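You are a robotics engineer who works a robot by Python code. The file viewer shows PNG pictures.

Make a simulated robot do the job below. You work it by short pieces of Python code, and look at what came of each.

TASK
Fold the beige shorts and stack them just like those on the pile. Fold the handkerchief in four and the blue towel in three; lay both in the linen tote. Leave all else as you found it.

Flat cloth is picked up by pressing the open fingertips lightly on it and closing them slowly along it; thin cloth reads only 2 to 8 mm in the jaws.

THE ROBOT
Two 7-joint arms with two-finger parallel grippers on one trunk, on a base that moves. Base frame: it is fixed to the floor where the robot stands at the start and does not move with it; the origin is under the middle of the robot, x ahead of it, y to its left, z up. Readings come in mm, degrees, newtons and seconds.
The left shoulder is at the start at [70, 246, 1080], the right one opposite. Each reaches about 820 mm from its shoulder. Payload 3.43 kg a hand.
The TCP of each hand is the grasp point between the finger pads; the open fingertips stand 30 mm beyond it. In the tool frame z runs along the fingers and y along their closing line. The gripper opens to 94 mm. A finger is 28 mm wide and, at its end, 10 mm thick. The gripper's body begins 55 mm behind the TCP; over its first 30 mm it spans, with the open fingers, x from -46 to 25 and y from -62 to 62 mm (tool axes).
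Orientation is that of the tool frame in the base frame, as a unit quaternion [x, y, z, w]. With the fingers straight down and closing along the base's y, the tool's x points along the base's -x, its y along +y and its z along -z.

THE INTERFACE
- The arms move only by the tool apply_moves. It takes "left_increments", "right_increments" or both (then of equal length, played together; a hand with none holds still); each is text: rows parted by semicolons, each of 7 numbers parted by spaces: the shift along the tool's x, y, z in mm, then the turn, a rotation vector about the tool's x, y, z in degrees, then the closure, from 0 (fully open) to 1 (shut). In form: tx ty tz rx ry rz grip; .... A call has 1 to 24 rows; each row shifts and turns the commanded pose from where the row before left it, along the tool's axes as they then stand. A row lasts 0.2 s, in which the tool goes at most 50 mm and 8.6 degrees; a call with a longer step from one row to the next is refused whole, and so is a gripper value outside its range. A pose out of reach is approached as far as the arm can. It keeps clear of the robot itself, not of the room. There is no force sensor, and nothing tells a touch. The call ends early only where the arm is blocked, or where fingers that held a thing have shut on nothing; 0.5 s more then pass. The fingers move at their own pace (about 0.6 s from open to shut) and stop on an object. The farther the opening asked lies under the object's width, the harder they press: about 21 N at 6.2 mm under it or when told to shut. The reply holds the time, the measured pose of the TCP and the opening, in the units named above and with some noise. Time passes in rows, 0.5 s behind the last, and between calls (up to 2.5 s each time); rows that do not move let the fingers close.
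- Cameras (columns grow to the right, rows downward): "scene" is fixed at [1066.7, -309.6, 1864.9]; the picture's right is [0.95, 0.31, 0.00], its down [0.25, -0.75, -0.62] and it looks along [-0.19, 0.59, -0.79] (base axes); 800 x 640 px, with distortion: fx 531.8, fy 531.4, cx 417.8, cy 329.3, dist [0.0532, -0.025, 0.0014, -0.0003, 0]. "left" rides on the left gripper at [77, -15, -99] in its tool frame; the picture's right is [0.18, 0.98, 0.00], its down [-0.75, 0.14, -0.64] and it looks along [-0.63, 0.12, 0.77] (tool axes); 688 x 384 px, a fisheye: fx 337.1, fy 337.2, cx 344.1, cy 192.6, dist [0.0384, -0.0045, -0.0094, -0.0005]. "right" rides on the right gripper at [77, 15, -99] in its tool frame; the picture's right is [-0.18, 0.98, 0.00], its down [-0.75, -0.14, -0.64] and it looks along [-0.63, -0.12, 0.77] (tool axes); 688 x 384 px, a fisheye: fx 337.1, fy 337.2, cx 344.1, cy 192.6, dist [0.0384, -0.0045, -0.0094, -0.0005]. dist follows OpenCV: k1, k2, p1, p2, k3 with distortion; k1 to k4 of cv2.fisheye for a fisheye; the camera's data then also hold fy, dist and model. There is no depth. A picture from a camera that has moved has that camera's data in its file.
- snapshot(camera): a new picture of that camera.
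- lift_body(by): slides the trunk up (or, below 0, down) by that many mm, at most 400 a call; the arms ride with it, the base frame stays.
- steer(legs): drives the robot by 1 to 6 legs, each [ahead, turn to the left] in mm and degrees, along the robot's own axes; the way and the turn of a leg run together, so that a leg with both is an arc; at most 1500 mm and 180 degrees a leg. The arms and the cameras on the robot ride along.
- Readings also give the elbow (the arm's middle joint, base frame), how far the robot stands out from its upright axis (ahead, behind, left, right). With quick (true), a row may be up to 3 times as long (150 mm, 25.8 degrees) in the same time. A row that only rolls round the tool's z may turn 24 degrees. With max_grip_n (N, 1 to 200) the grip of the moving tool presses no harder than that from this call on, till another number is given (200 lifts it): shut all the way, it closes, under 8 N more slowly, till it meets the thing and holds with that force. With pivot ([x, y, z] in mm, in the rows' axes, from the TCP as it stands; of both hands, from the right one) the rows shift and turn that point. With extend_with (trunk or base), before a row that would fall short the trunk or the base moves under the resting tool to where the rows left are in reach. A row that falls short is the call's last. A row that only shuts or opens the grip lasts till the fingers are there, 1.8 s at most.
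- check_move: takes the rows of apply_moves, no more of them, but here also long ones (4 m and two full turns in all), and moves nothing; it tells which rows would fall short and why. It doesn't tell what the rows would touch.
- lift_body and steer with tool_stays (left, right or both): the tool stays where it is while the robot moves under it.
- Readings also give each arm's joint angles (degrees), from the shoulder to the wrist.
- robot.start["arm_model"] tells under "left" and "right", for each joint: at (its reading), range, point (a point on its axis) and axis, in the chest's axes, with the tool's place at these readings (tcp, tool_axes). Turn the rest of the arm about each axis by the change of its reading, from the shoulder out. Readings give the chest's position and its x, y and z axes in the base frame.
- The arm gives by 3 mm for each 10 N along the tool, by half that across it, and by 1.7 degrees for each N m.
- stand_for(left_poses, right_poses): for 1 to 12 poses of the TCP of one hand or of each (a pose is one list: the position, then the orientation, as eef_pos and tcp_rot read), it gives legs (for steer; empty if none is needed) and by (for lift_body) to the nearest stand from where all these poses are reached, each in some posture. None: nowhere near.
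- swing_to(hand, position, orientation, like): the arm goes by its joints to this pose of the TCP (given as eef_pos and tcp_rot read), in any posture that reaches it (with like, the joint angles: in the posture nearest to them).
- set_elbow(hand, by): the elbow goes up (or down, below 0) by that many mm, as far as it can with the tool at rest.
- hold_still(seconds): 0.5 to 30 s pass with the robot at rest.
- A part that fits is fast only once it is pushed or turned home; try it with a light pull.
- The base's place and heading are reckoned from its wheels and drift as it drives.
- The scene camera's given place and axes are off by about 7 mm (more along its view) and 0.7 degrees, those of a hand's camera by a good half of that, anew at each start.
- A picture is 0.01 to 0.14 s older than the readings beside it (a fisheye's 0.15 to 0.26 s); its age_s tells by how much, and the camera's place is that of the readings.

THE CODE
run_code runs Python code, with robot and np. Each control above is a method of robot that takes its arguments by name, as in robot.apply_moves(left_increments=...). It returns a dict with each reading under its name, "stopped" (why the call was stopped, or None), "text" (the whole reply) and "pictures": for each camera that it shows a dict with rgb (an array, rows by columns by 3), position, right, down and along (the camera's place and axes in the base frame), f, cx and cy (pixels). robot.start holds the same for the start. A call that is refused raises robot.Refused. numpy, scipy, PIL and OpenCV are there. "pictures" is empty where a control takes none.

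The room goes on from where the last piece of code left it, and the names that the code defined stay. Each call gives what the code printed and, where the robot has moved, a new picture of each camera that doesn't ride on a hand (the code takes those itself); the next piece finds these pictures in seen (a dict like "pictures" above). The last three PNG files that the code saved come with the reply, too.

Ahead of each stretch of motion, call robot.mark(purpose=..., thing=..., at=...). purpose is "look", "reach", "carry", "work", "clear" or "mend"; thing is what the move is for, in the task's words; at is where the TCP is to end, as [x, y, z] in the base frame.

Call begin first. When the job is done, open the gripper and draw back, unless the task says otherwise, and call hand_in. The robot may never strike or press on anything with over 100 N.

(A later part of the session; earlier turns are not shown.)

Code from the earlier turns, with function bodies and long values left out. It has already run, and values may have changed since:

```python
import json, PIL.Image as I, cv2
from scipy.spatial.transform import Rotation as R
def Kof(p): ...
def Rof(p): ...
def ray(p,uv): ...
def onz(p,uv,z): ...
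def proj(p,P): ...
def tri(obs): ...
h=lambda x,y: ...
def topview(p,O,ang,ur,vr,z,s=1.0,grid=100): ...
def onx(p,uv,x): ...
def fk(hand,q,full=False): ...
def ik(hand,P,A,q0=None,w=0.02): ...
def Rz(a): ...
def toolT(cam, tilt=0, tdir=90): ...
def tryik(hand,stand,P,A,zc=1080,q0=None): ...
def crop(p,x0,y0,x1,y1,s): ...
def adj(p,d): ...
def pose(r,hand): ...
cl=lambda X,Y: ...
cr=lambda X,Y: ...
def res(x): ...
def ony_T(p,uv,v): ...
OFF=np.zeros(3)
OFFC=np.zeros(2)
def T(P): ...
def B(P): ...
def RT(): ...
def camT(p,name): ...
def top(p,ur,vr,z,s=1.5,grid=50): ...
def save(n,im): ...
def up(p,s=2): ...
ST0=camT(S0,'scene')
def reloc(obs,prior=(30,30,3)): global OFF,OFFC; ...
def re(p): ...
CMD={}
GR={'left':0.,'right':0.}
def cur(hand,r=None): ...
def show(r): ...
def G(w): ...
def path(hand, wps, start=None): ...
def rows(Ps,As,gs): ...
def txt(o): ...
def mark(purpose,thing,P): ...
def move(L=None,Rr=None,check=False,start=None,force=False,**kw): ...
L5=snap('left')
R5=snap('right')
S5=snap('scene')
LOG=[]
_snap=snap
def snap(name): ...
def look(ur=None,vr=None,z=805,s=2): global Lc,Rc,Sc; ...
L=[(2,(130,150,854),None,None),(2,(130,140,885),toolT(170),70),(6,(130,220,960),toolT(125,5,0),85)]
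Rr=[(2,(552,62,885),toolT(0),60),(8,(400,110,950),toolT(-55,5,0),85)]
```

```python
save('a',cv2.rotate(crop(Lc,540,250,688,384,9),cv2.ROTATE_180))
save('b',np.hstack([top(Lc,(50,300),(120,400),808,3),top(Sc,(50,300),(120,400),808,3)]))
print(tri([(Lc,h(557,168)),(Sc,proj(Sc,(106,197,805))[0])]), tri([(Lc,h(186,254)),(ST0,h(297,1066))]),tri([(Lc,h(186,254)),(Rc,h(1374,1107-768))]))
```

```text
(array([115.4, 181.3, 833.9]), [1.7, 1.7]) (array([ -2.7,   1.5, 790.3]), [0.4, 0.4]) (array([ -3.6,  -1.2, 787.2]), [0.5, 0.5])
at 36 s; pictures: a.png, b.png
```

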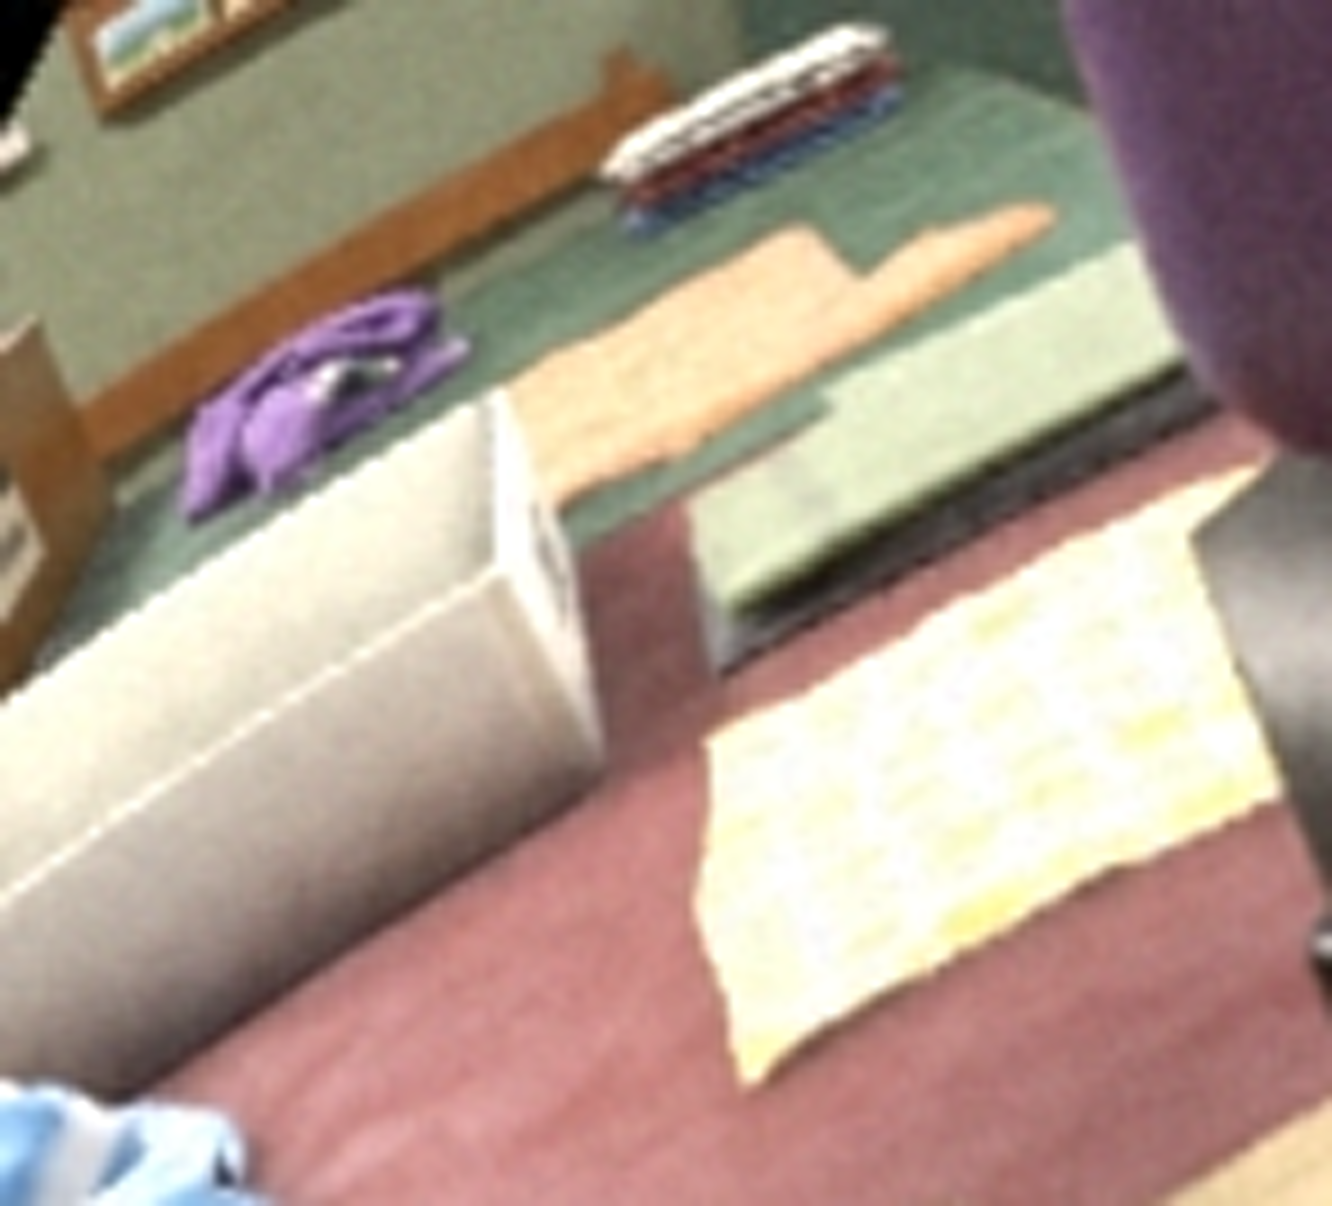

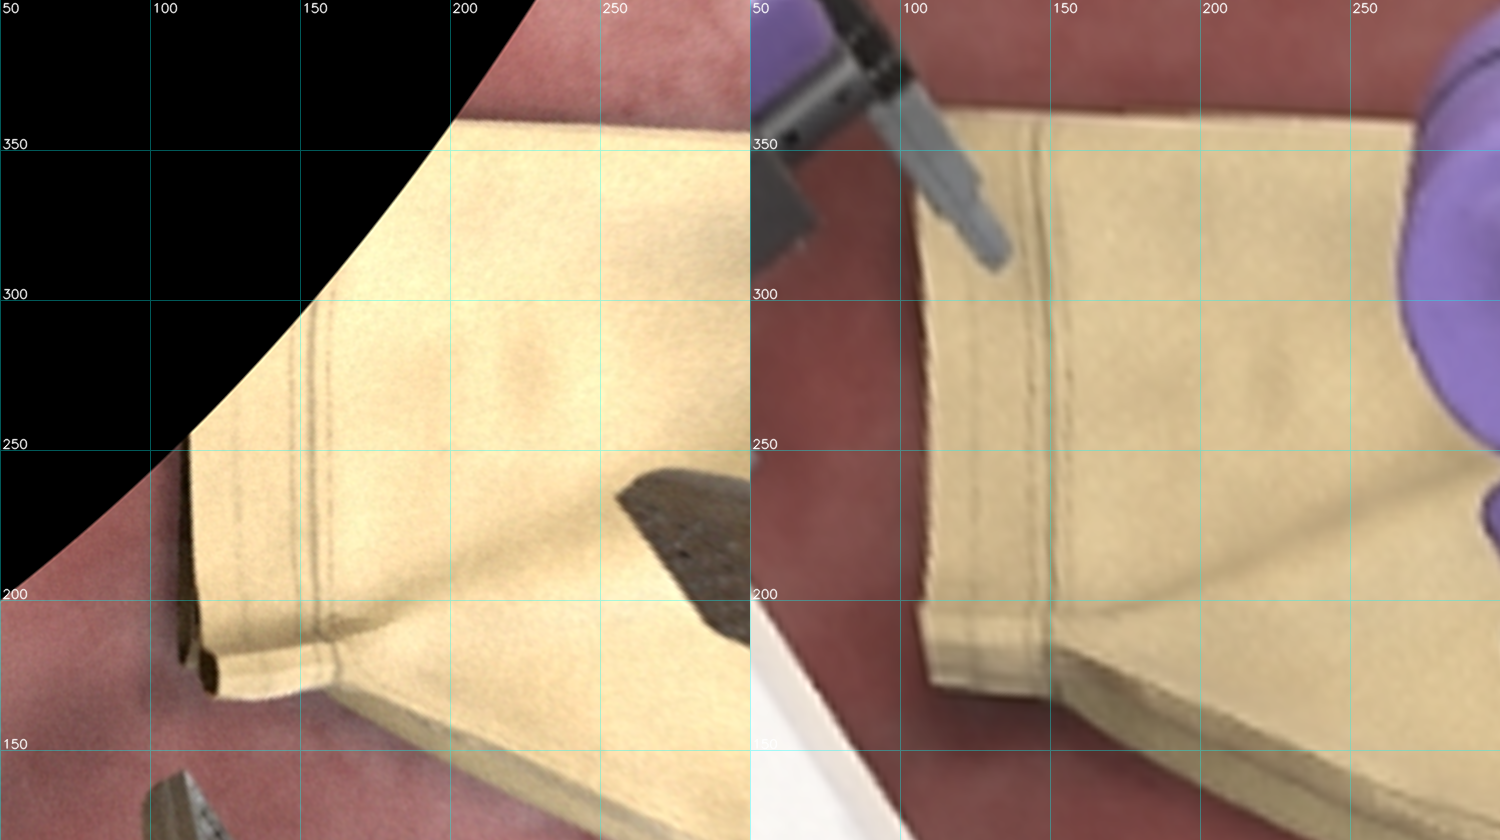

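```python
def pinch_pose(tip,dirdeg,cam,t,w):
    # tip: inner fingertip's pad edge; dirdeg: direction from the outer to the inner finger; t: lean
    A=toolT(cam,t,dirdeg); d=np.array([np.cos(np.radians(dirdeg))*np.cos(np.radians(t)),np.sin(np.radians(dirdeg))*np.cos(np.radians(t)),np.sin(np.radians(t))])
    return np.array(tip,float)-30*A[:,2]-w/2*d,A
mark('reach','beige shorts',(140,207,880))
r=robot.steer(legs=[[100,0]]); show(r)
pL,AL=pinch_pose((183,337,860),0,90,7.5,80); pR,AR=pinch_pose((183,207,860),0,-90,7.5,80)
L=[(8,pL,AL,80)]; Rr=[(5,(220,207,925),toolT(-80,7,0),80),(3,pR,AR,80)]
move(L,Rr,check=True)
```

```text
t 37.8 stopped None base [ 321.3 -173.7] 90.0 chest z 1079.7
  left [130.1 318.7 958.9] z-axis [0.09, -0.0, -1.0] cam 125 w 85.9 q [118, 50, 68, 106, -40, -98, -64] elb [-130.   88. 1167.]
  right [400.1 209.6 948.7] z-axis [0.09, -0.01, -1.0] cam -55 w 85.4 q [139, 25, 54, 120, -32, -81, 60] elb [ 667.   91. 1273.]
left 8 rows max 9.6 4.4
right 8 rows max 40.6 5.0
every row is in reach
at 38 s; pictures: scene
```

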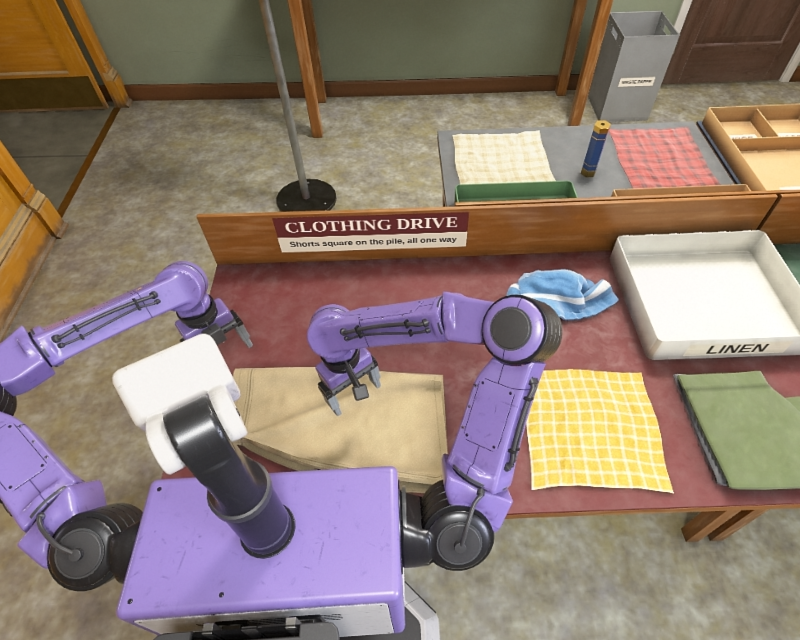

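```python
r=move(L,Rr)
look()
save('b',np.hstack([top(Lc,(-20,300),(100,420),808,2.5),top(Rc,(-20,300),(100,420),808,2.5)]))
```

```text
t 40.9 stopped None base [ 321.3 -173.7] 90.0 chest z 1078.8
  left [139.7 335.9 885.1] z-axis [0.13, 0.0, -0.99] cam 90 w 79.7 q [103, 49, 73, 102, -52, -90, -102] elb [-127.  106. 1118.]
  right [140.  205.3 884.6] z-axis [0.13, 0.0, -0.99] cam -90 w 79.4 q [100, -19, 80, 70, -42, -107, 121] elb [ 444.  159. 1121.]
  err left [ 0.2 -1.1  0.6] 0.3
  err right [ 0.6 -1.7  0.1] 0.4
at 41 s; pictures: scene, a.png, b.png
```

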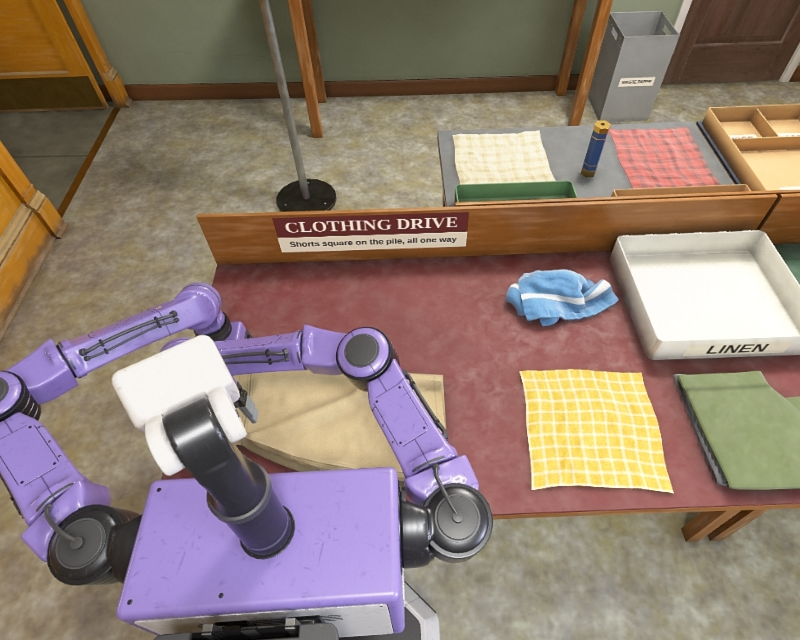

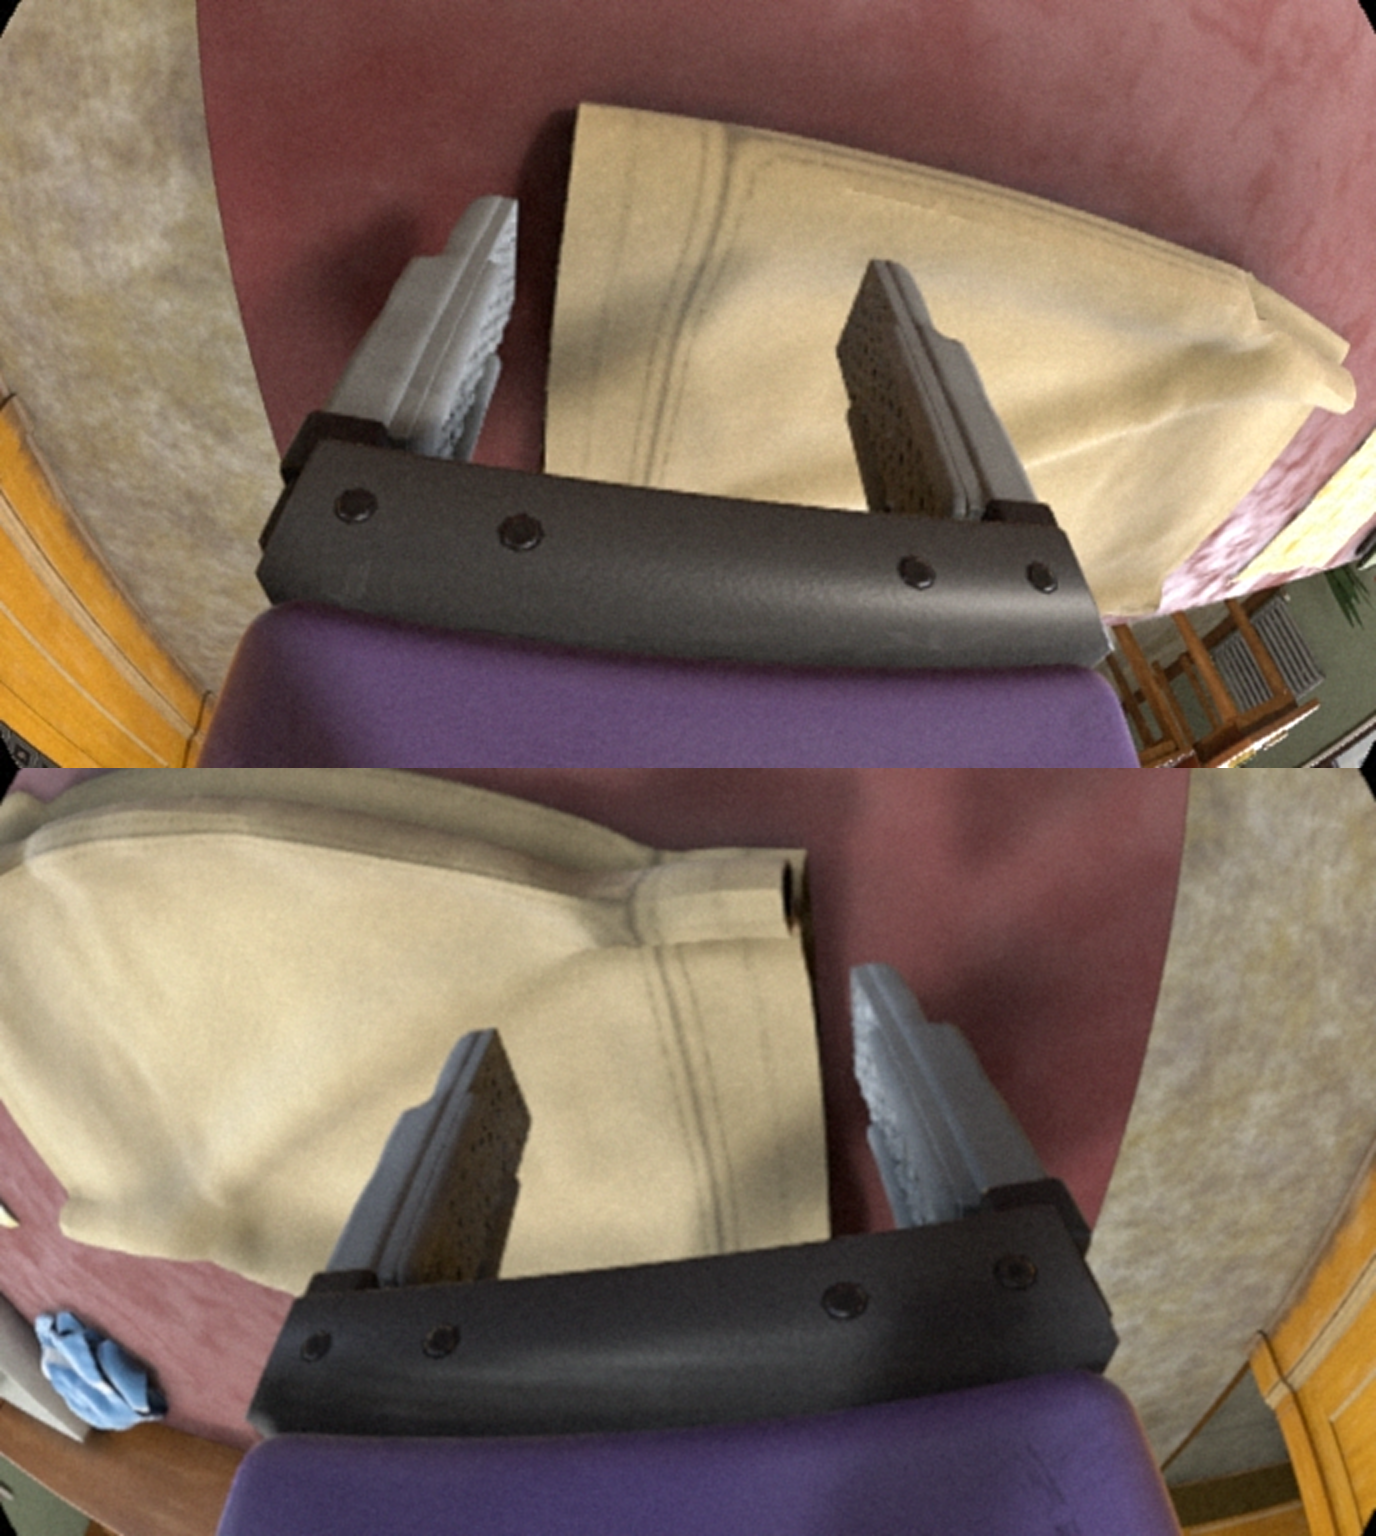

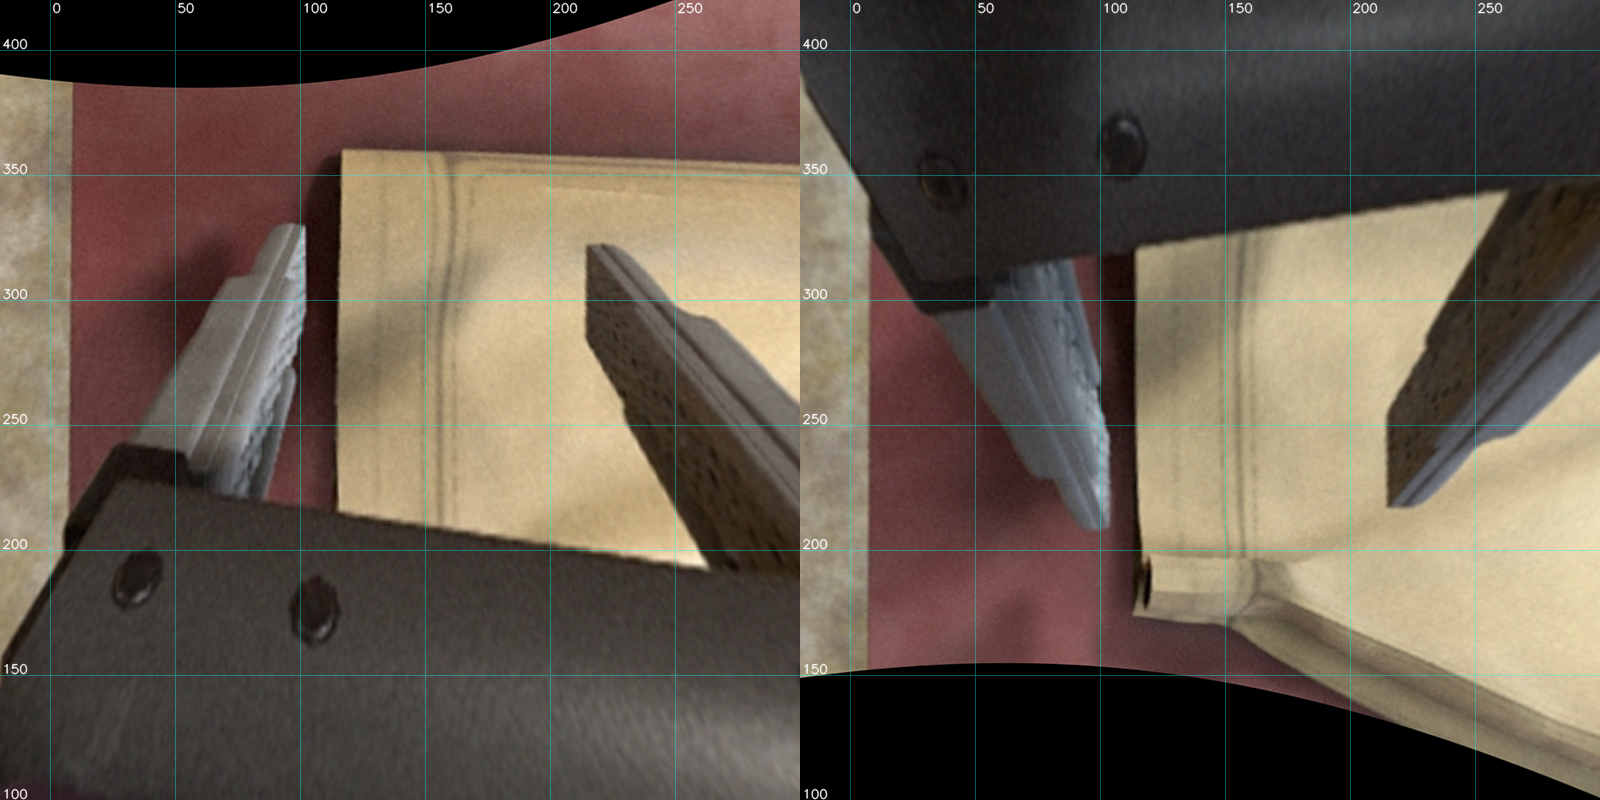

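```python
def desc(tip,dirdeg,cam,t,w,n=3):
    a=pinch_pose(np.array(tip)+[0,0,12],dirdeg,cam,t,w); b=pinch_pose(tip,dirdeg,cam,t,w)
    return [(n,a[0],a[1],w),(2,b[0],b[1],w)]
tL=(187,338,808); tR=(187,210,808)
mark('reach','beige shorts',pinch_pose(tR,0,-90,7.5,80)[0])
r=move(desc(tL,0,90,7.5,80),desc(tR,0,-90,7.5,80))
look()
```

```text
t 42.5 stopped None base [ 321.3 -173.7] 90.0 chest z 1080.0
  left [143.3 337.5 835.5] z-axis [0.12, 0.0, -0.99] cam 90 w 79.7 q [98, 47, 72, 101, -58, -84, -105] elb [-119.  116. 1100.]
  right [142.7 211.  835.8] z-axis [0.12, 0.0, -0.99] cam -90 w 79.0 q [94, -19, 76, 69, -50, -102, 118] elb [ 445.  162. 1091.]
  err left [-0.1 -0.5  3. ] 0.7
  err right [-0.7  1.   3.3] 0.6
at 43 s; pictures: scene, a.png
```

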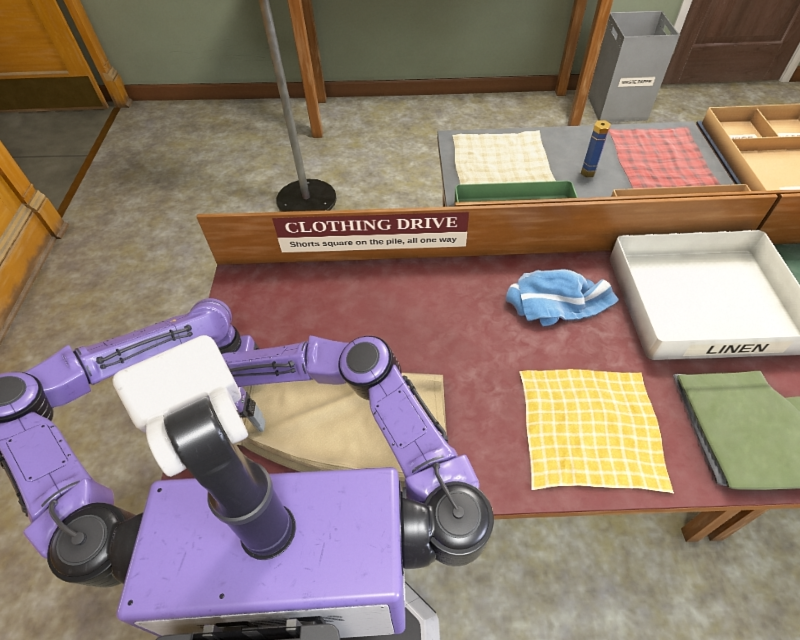

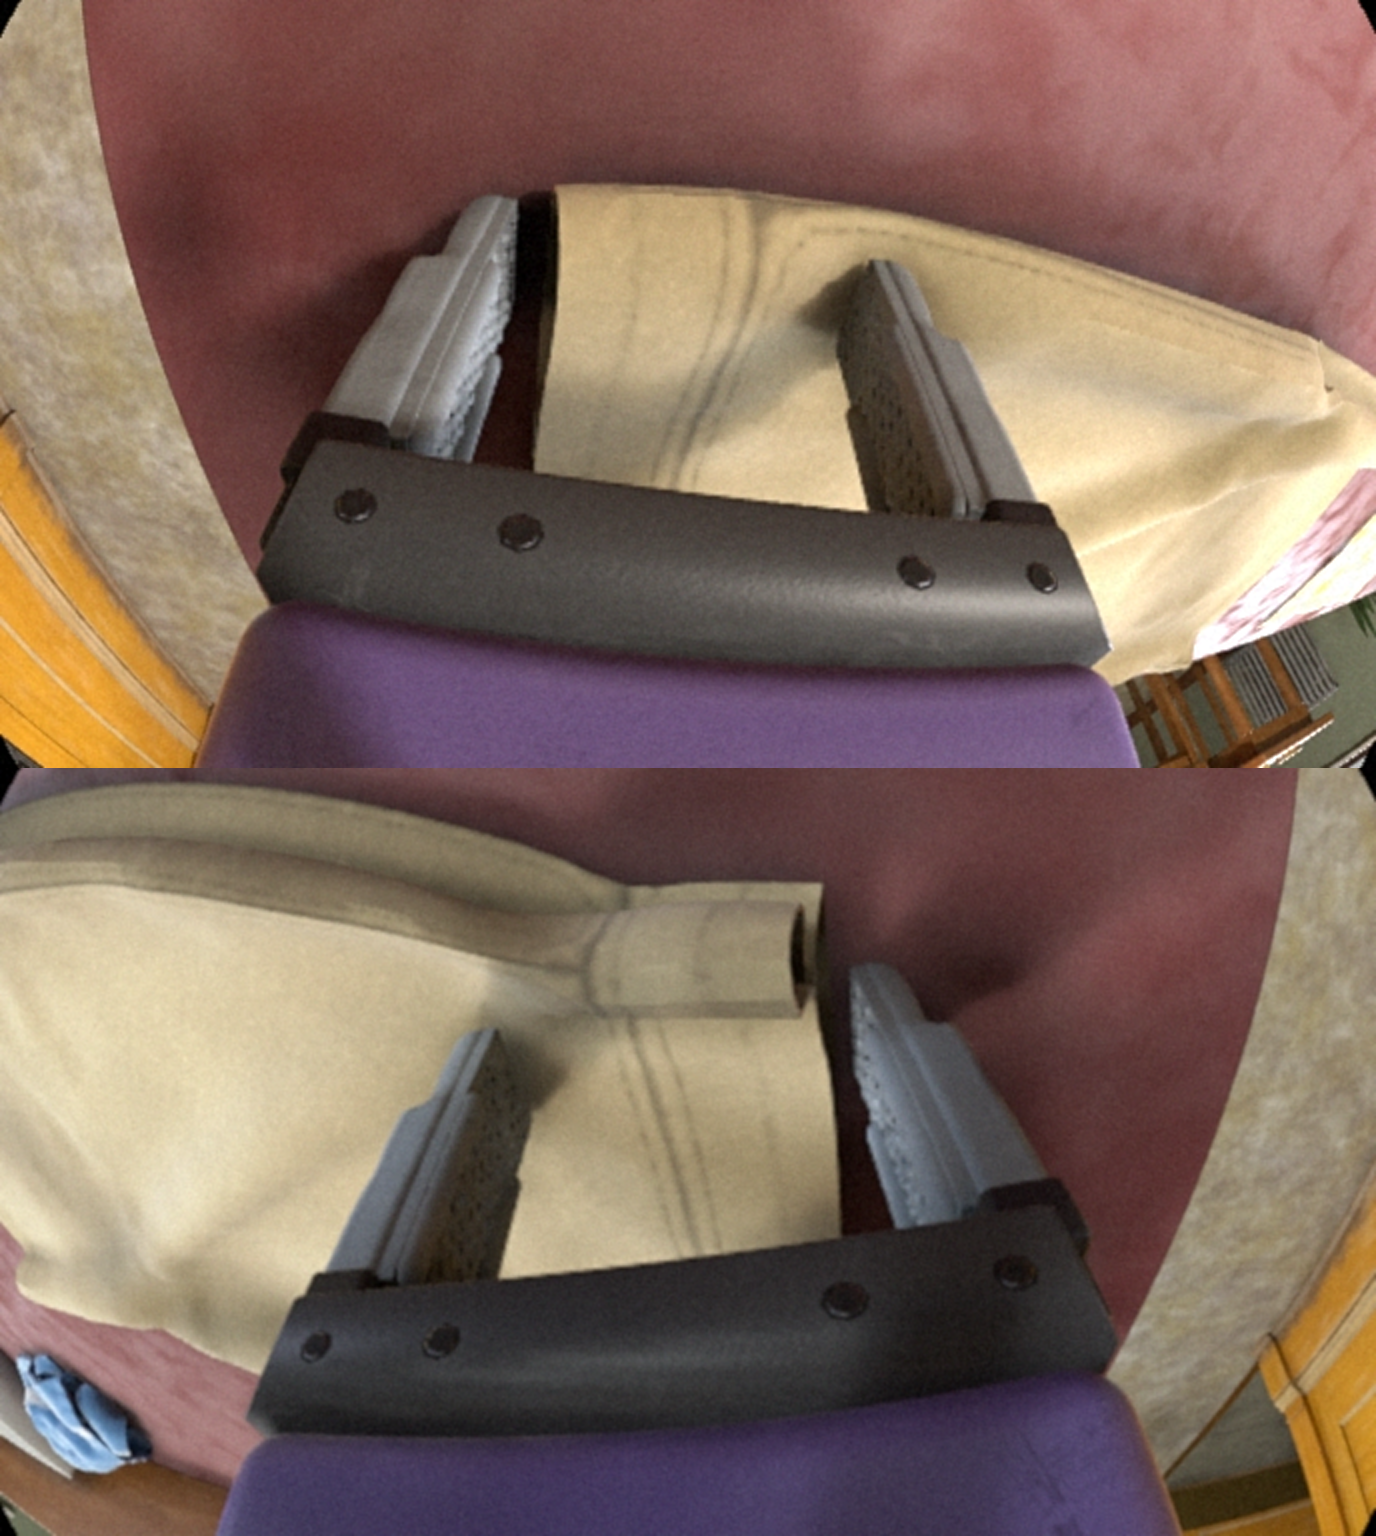

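```python
def lean(hand,dirdeg):
    p,A=cur(hand); d=np.array([np.cos(np.radians(dirdeg)),np.sin(np.radians(dirdeg)),0]); return np.degrees(np.arctan2(A[:,2]@d,-A[2,2])).round(2)
print(lean('left',0),lean('right',0))
tL=(187,338,803.5); tR=(187,210,803.5)
a=pinch_pose(tL,0,90,3.5,80); b=pinch_pose(tR,0,-90,3.5,80)
r=move([(2,a[0],a[1],80)],[(2,b[0],b[1],80)],start='cmd')
print(lean('left',0),lean('right',0))
look()
```

```text
6.84 7.0
t 43.4 stopped None base [ 321.3 -173.7] 90.0 chest z 1079.8
  left [145.  337.6 832.6] z-axis [0.06, 0.0, -1.0] cam 90 w 79.7 q [99, 45, 70, 100, -59, -86, -102] elb [-111.  123. 1104.]
  right [144.8 210.8 832.9] z-axis [0.06, 0.01, -1.0] cam -90 w 78.7 q [94, -16, 77, 73, -53, -97, 118] elb [ 460.  169. 1090.]
  err left [-0.3 -0.4  1.6] 0.3
  err right [-0.5  0.8  1.9] 0.5
3.34 3.31
at 43 s; pictures: scene, a.png
```

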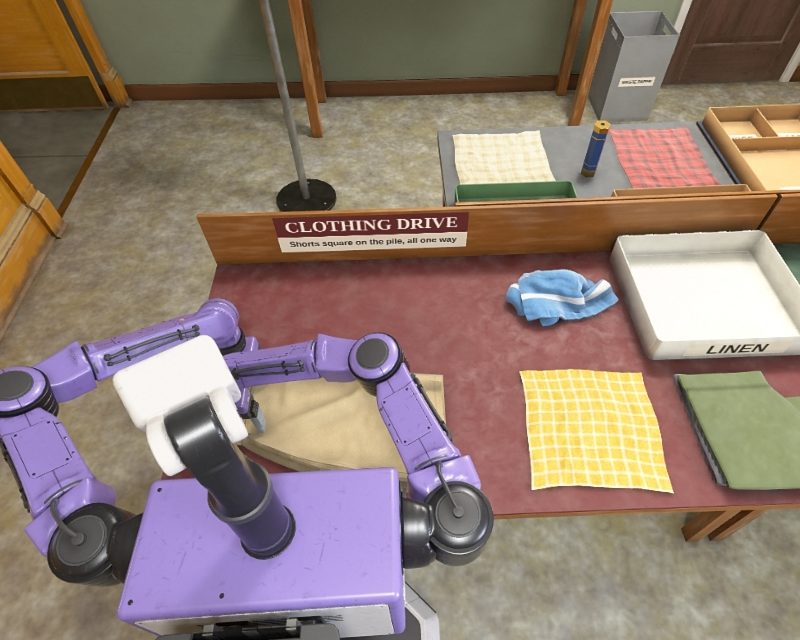

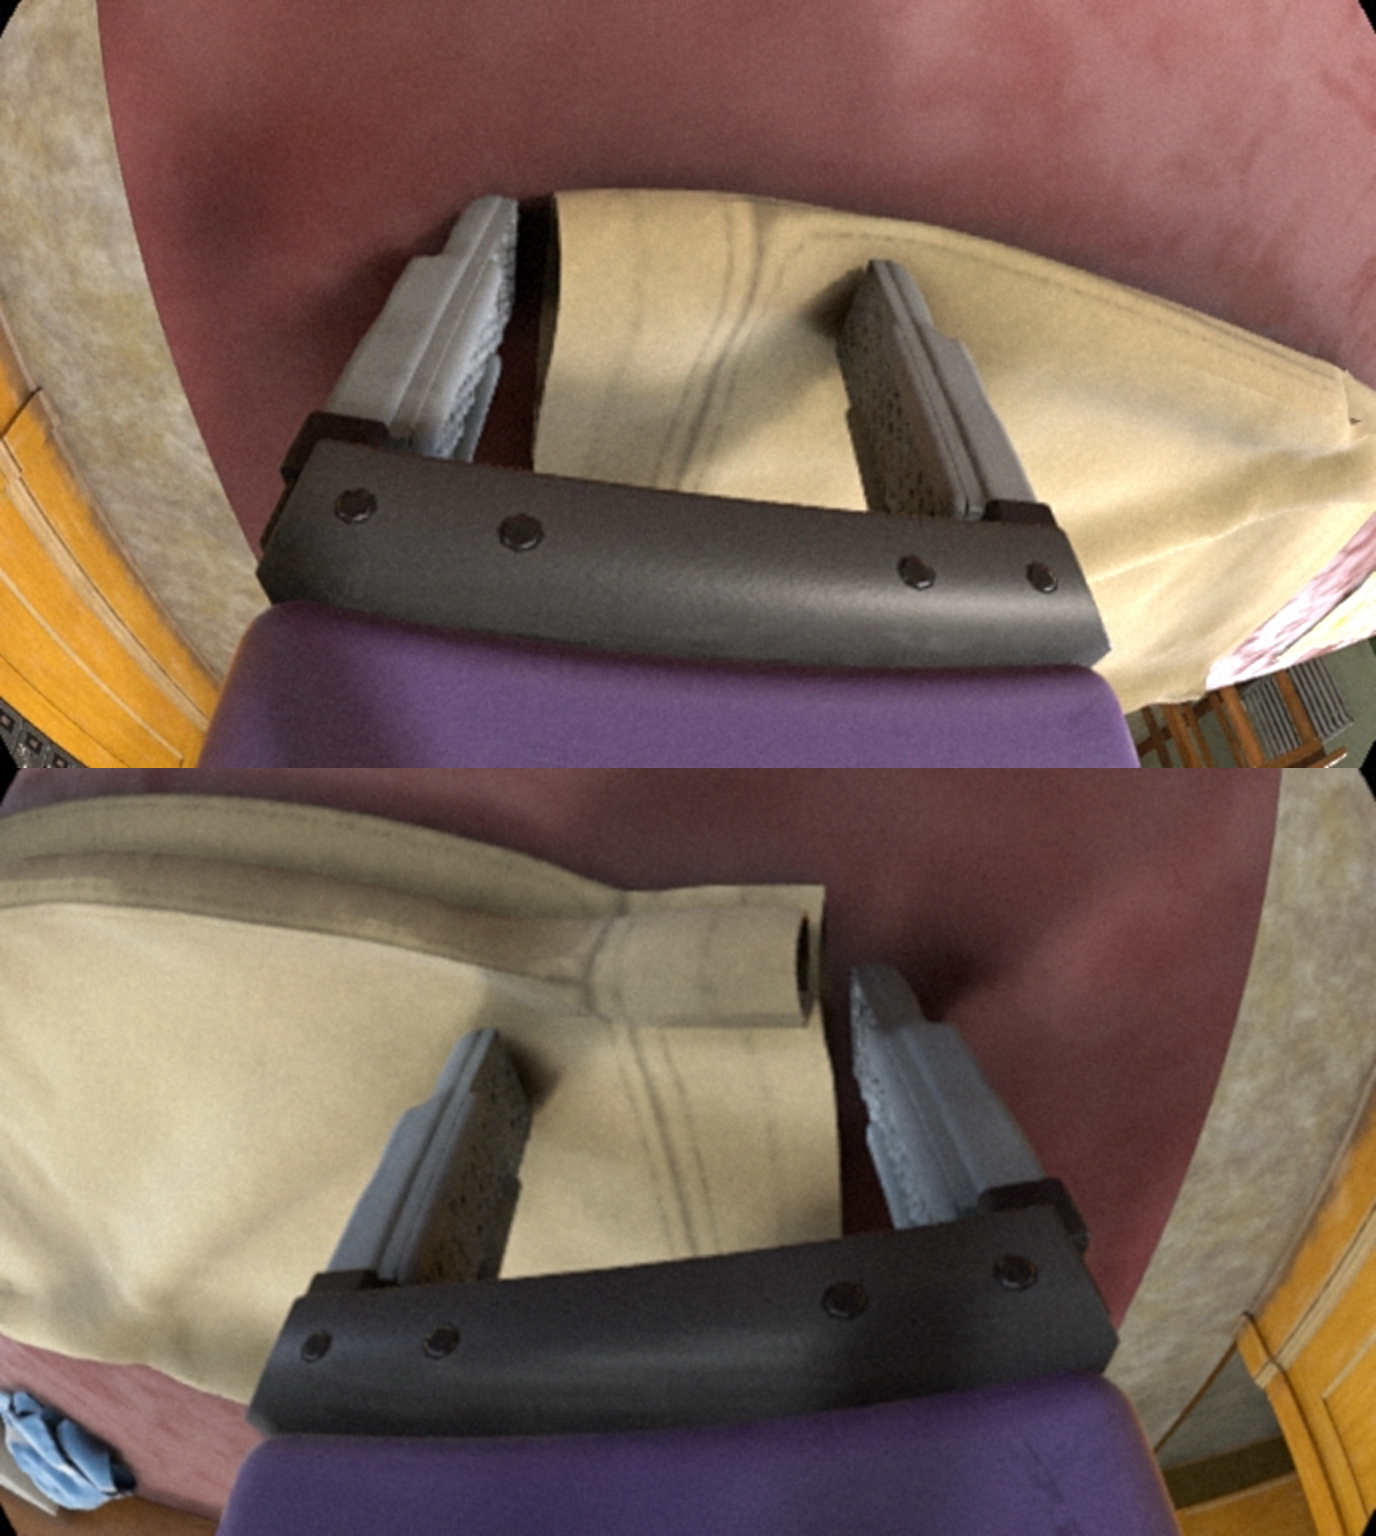

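```python
def gather(tip,dirdeg,cam,steps,last=2):
    o=[]
    for n,t,w in steps:
        p,A=pinch_pose(tip,dirdeg,cam,t,w); o.append((n,p,A,w))
    return o+[(last,None,None,0),(2,None,None,0)]
tL=(187,338,802.5); tR=(187,210,802.5)
st=[(4,4.2,58),(4,6,36),(3,6,20)]
mark('work','beige shorts',pinch_pose(tR,0,-90,6,20)[0])
r=move(gather(tL,0,90,st),gather(tR,0,-90,st),start='cmd')
look()
```

```text
t 46.9 stopped None base [ 321.3 -173.7] 90.0 chest z 1079.9
  left [172.9 337.1 833.3] z-axis [0.1, 0.0, -0.99] cam 90 w 16.8 q [98, 42, 71, 99, -58, -84, -101] elb [ -99.  132. 1104.]
  right [172.4 209.8 833.4] z-axis [0.1, 0.0, -0.99] cam -91 w 18.2 q [96, -12, 75, 79, -51, -98, 119] elb [ 477.  174. 1102.]
  err left [-1.  -0.9  2. ] 0.2
  err right [-1.5 -0.2  2.1] 0.6
at 47 s; pictures: scene, a.png
```

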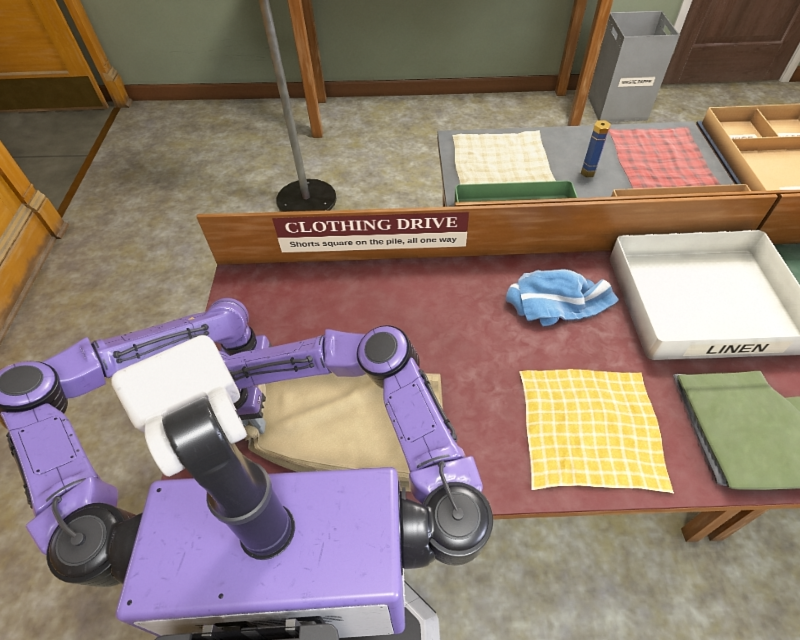

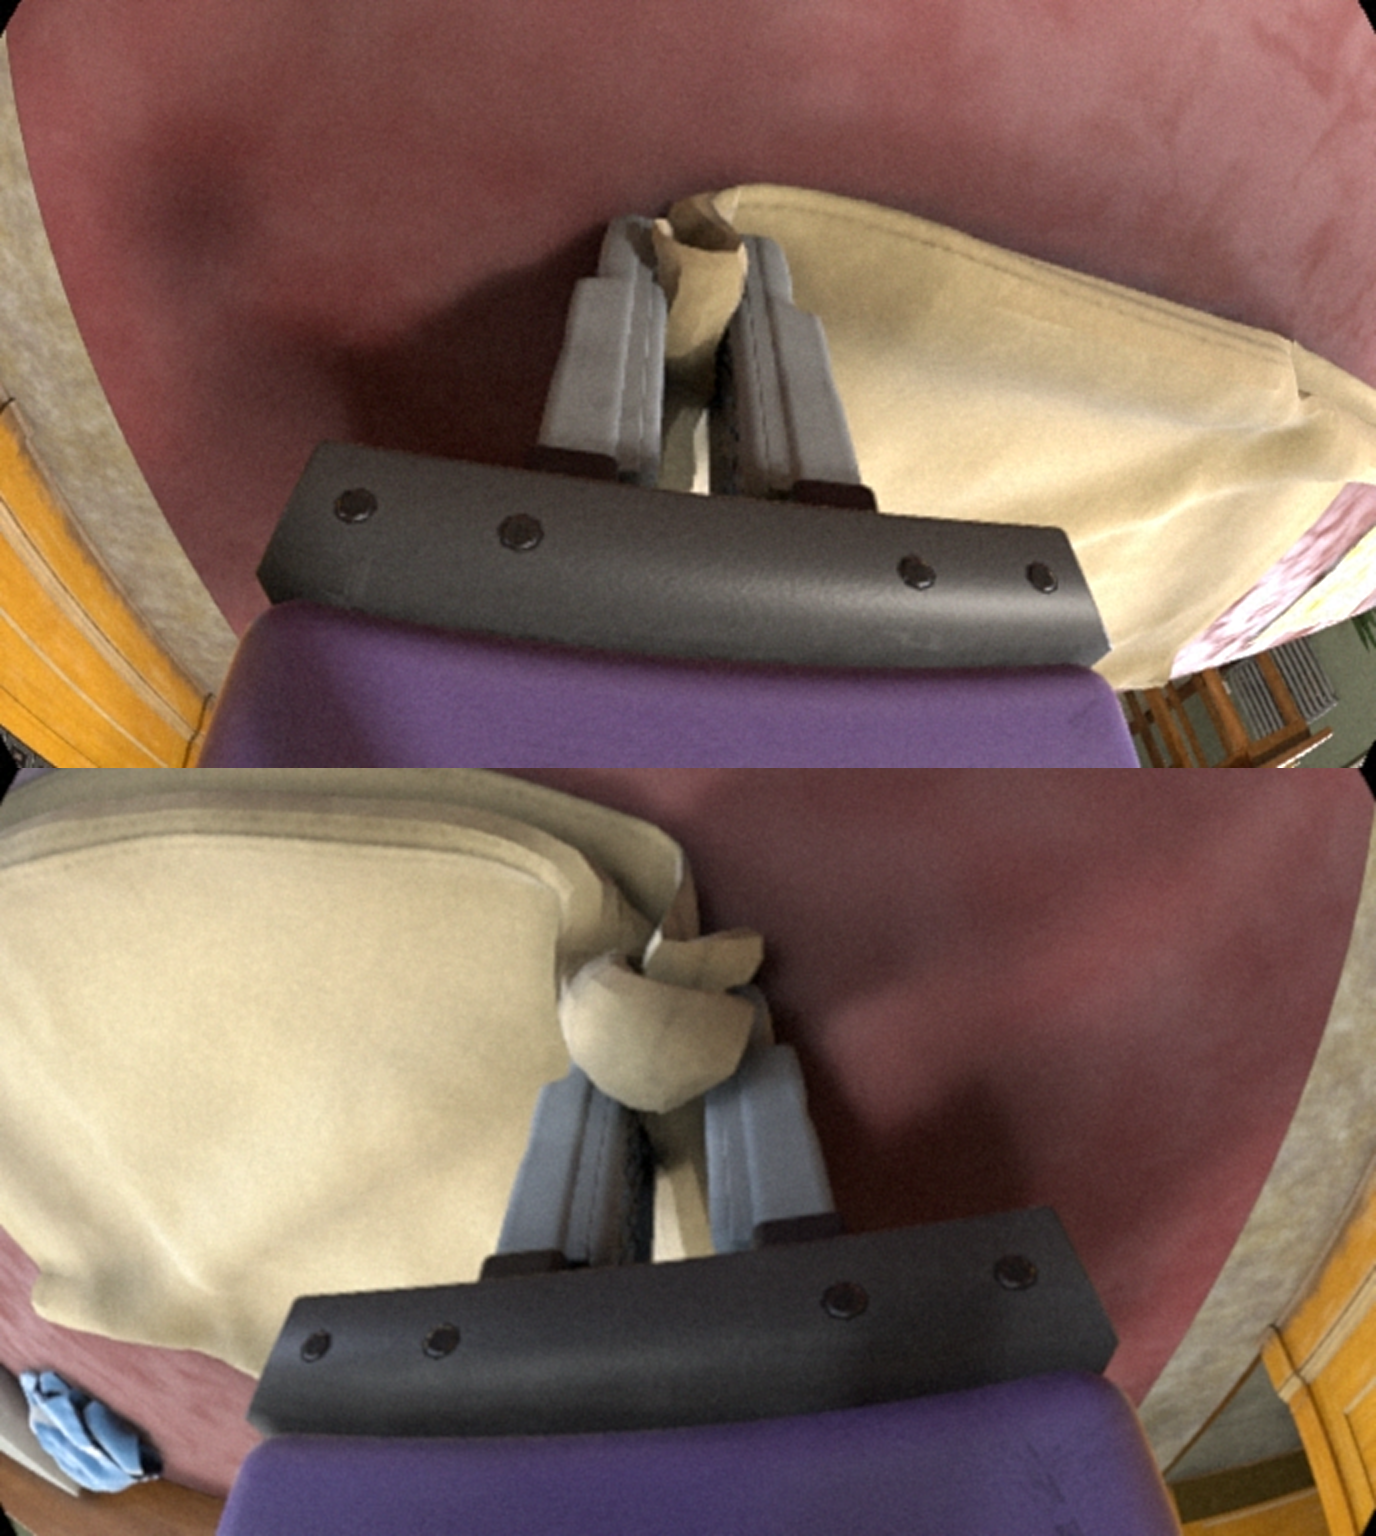

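```python
mark('work','beige shorts',(594,207,852))
L=[(2,(180,337,862),toolT(90,6,0),None),(3,(245,337,940),toolT(90,3,0),None),(3,(365,336,985),toolT(90,-4,0),None)]
Rr=[(2,(180,210,862),toolT(-90,6,0),None),(3,(245,210,940),toolT(-90,3,0),None),(3,(365,209,985),toolT(-90,-4,0),None)]
r=move(L,Rr,start='cmd')
if not r['stopped'] and min(r['left_gripper_width'],r['right_gripper_width'])>6:
    r=robot.steer(legs=[[0,-40]],tool_stays='both'); show(r)
look((100,800),(-30,480))
```

```text
t 49.3 stopped None base [ 321.3 -173.7] 90.0 chest z 1079.0
  left [364.3 335.2 984.1] z-axis [-0.07, 0.0, -1.0] cam 90 w 16.6 q [114, 3, 75, 72, -31, -108, -81] elb [  87.  167. 1189.]
  right [364.1 207.6 984.4] z-axis [-0.07, 0.0, -1.0] cam -90 w 17.5 q [109, 35, 88, 118, -38, -105, 116] elb [ 706.  139. 1163.]
  err left [-0.7 -0.8 -0.9] 0.2
  err right [-0.9 -1.4 -0.6] 0.4
t 55.9 stopped None base [ 317.7 -174.5] 50.1 chest z 1079.9
  left [363.2 335.3 983.7] z-axis [-0.07, -0.0, -1.0] cam 90 w 16.6 q [136, 67, 55, 119, -34, -115, -56] elb [  45.  286. 1165.]
  right [363.6 208.1 984.3] z-axis [-0.07, 0.01, -1.0] cam -90 w 17.3 q [104, -16, 95, 78, -40, -109, 91] elb [ 637.   -5. 1147.]
at 56 s; pictures: scene, a.png, b.png
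```

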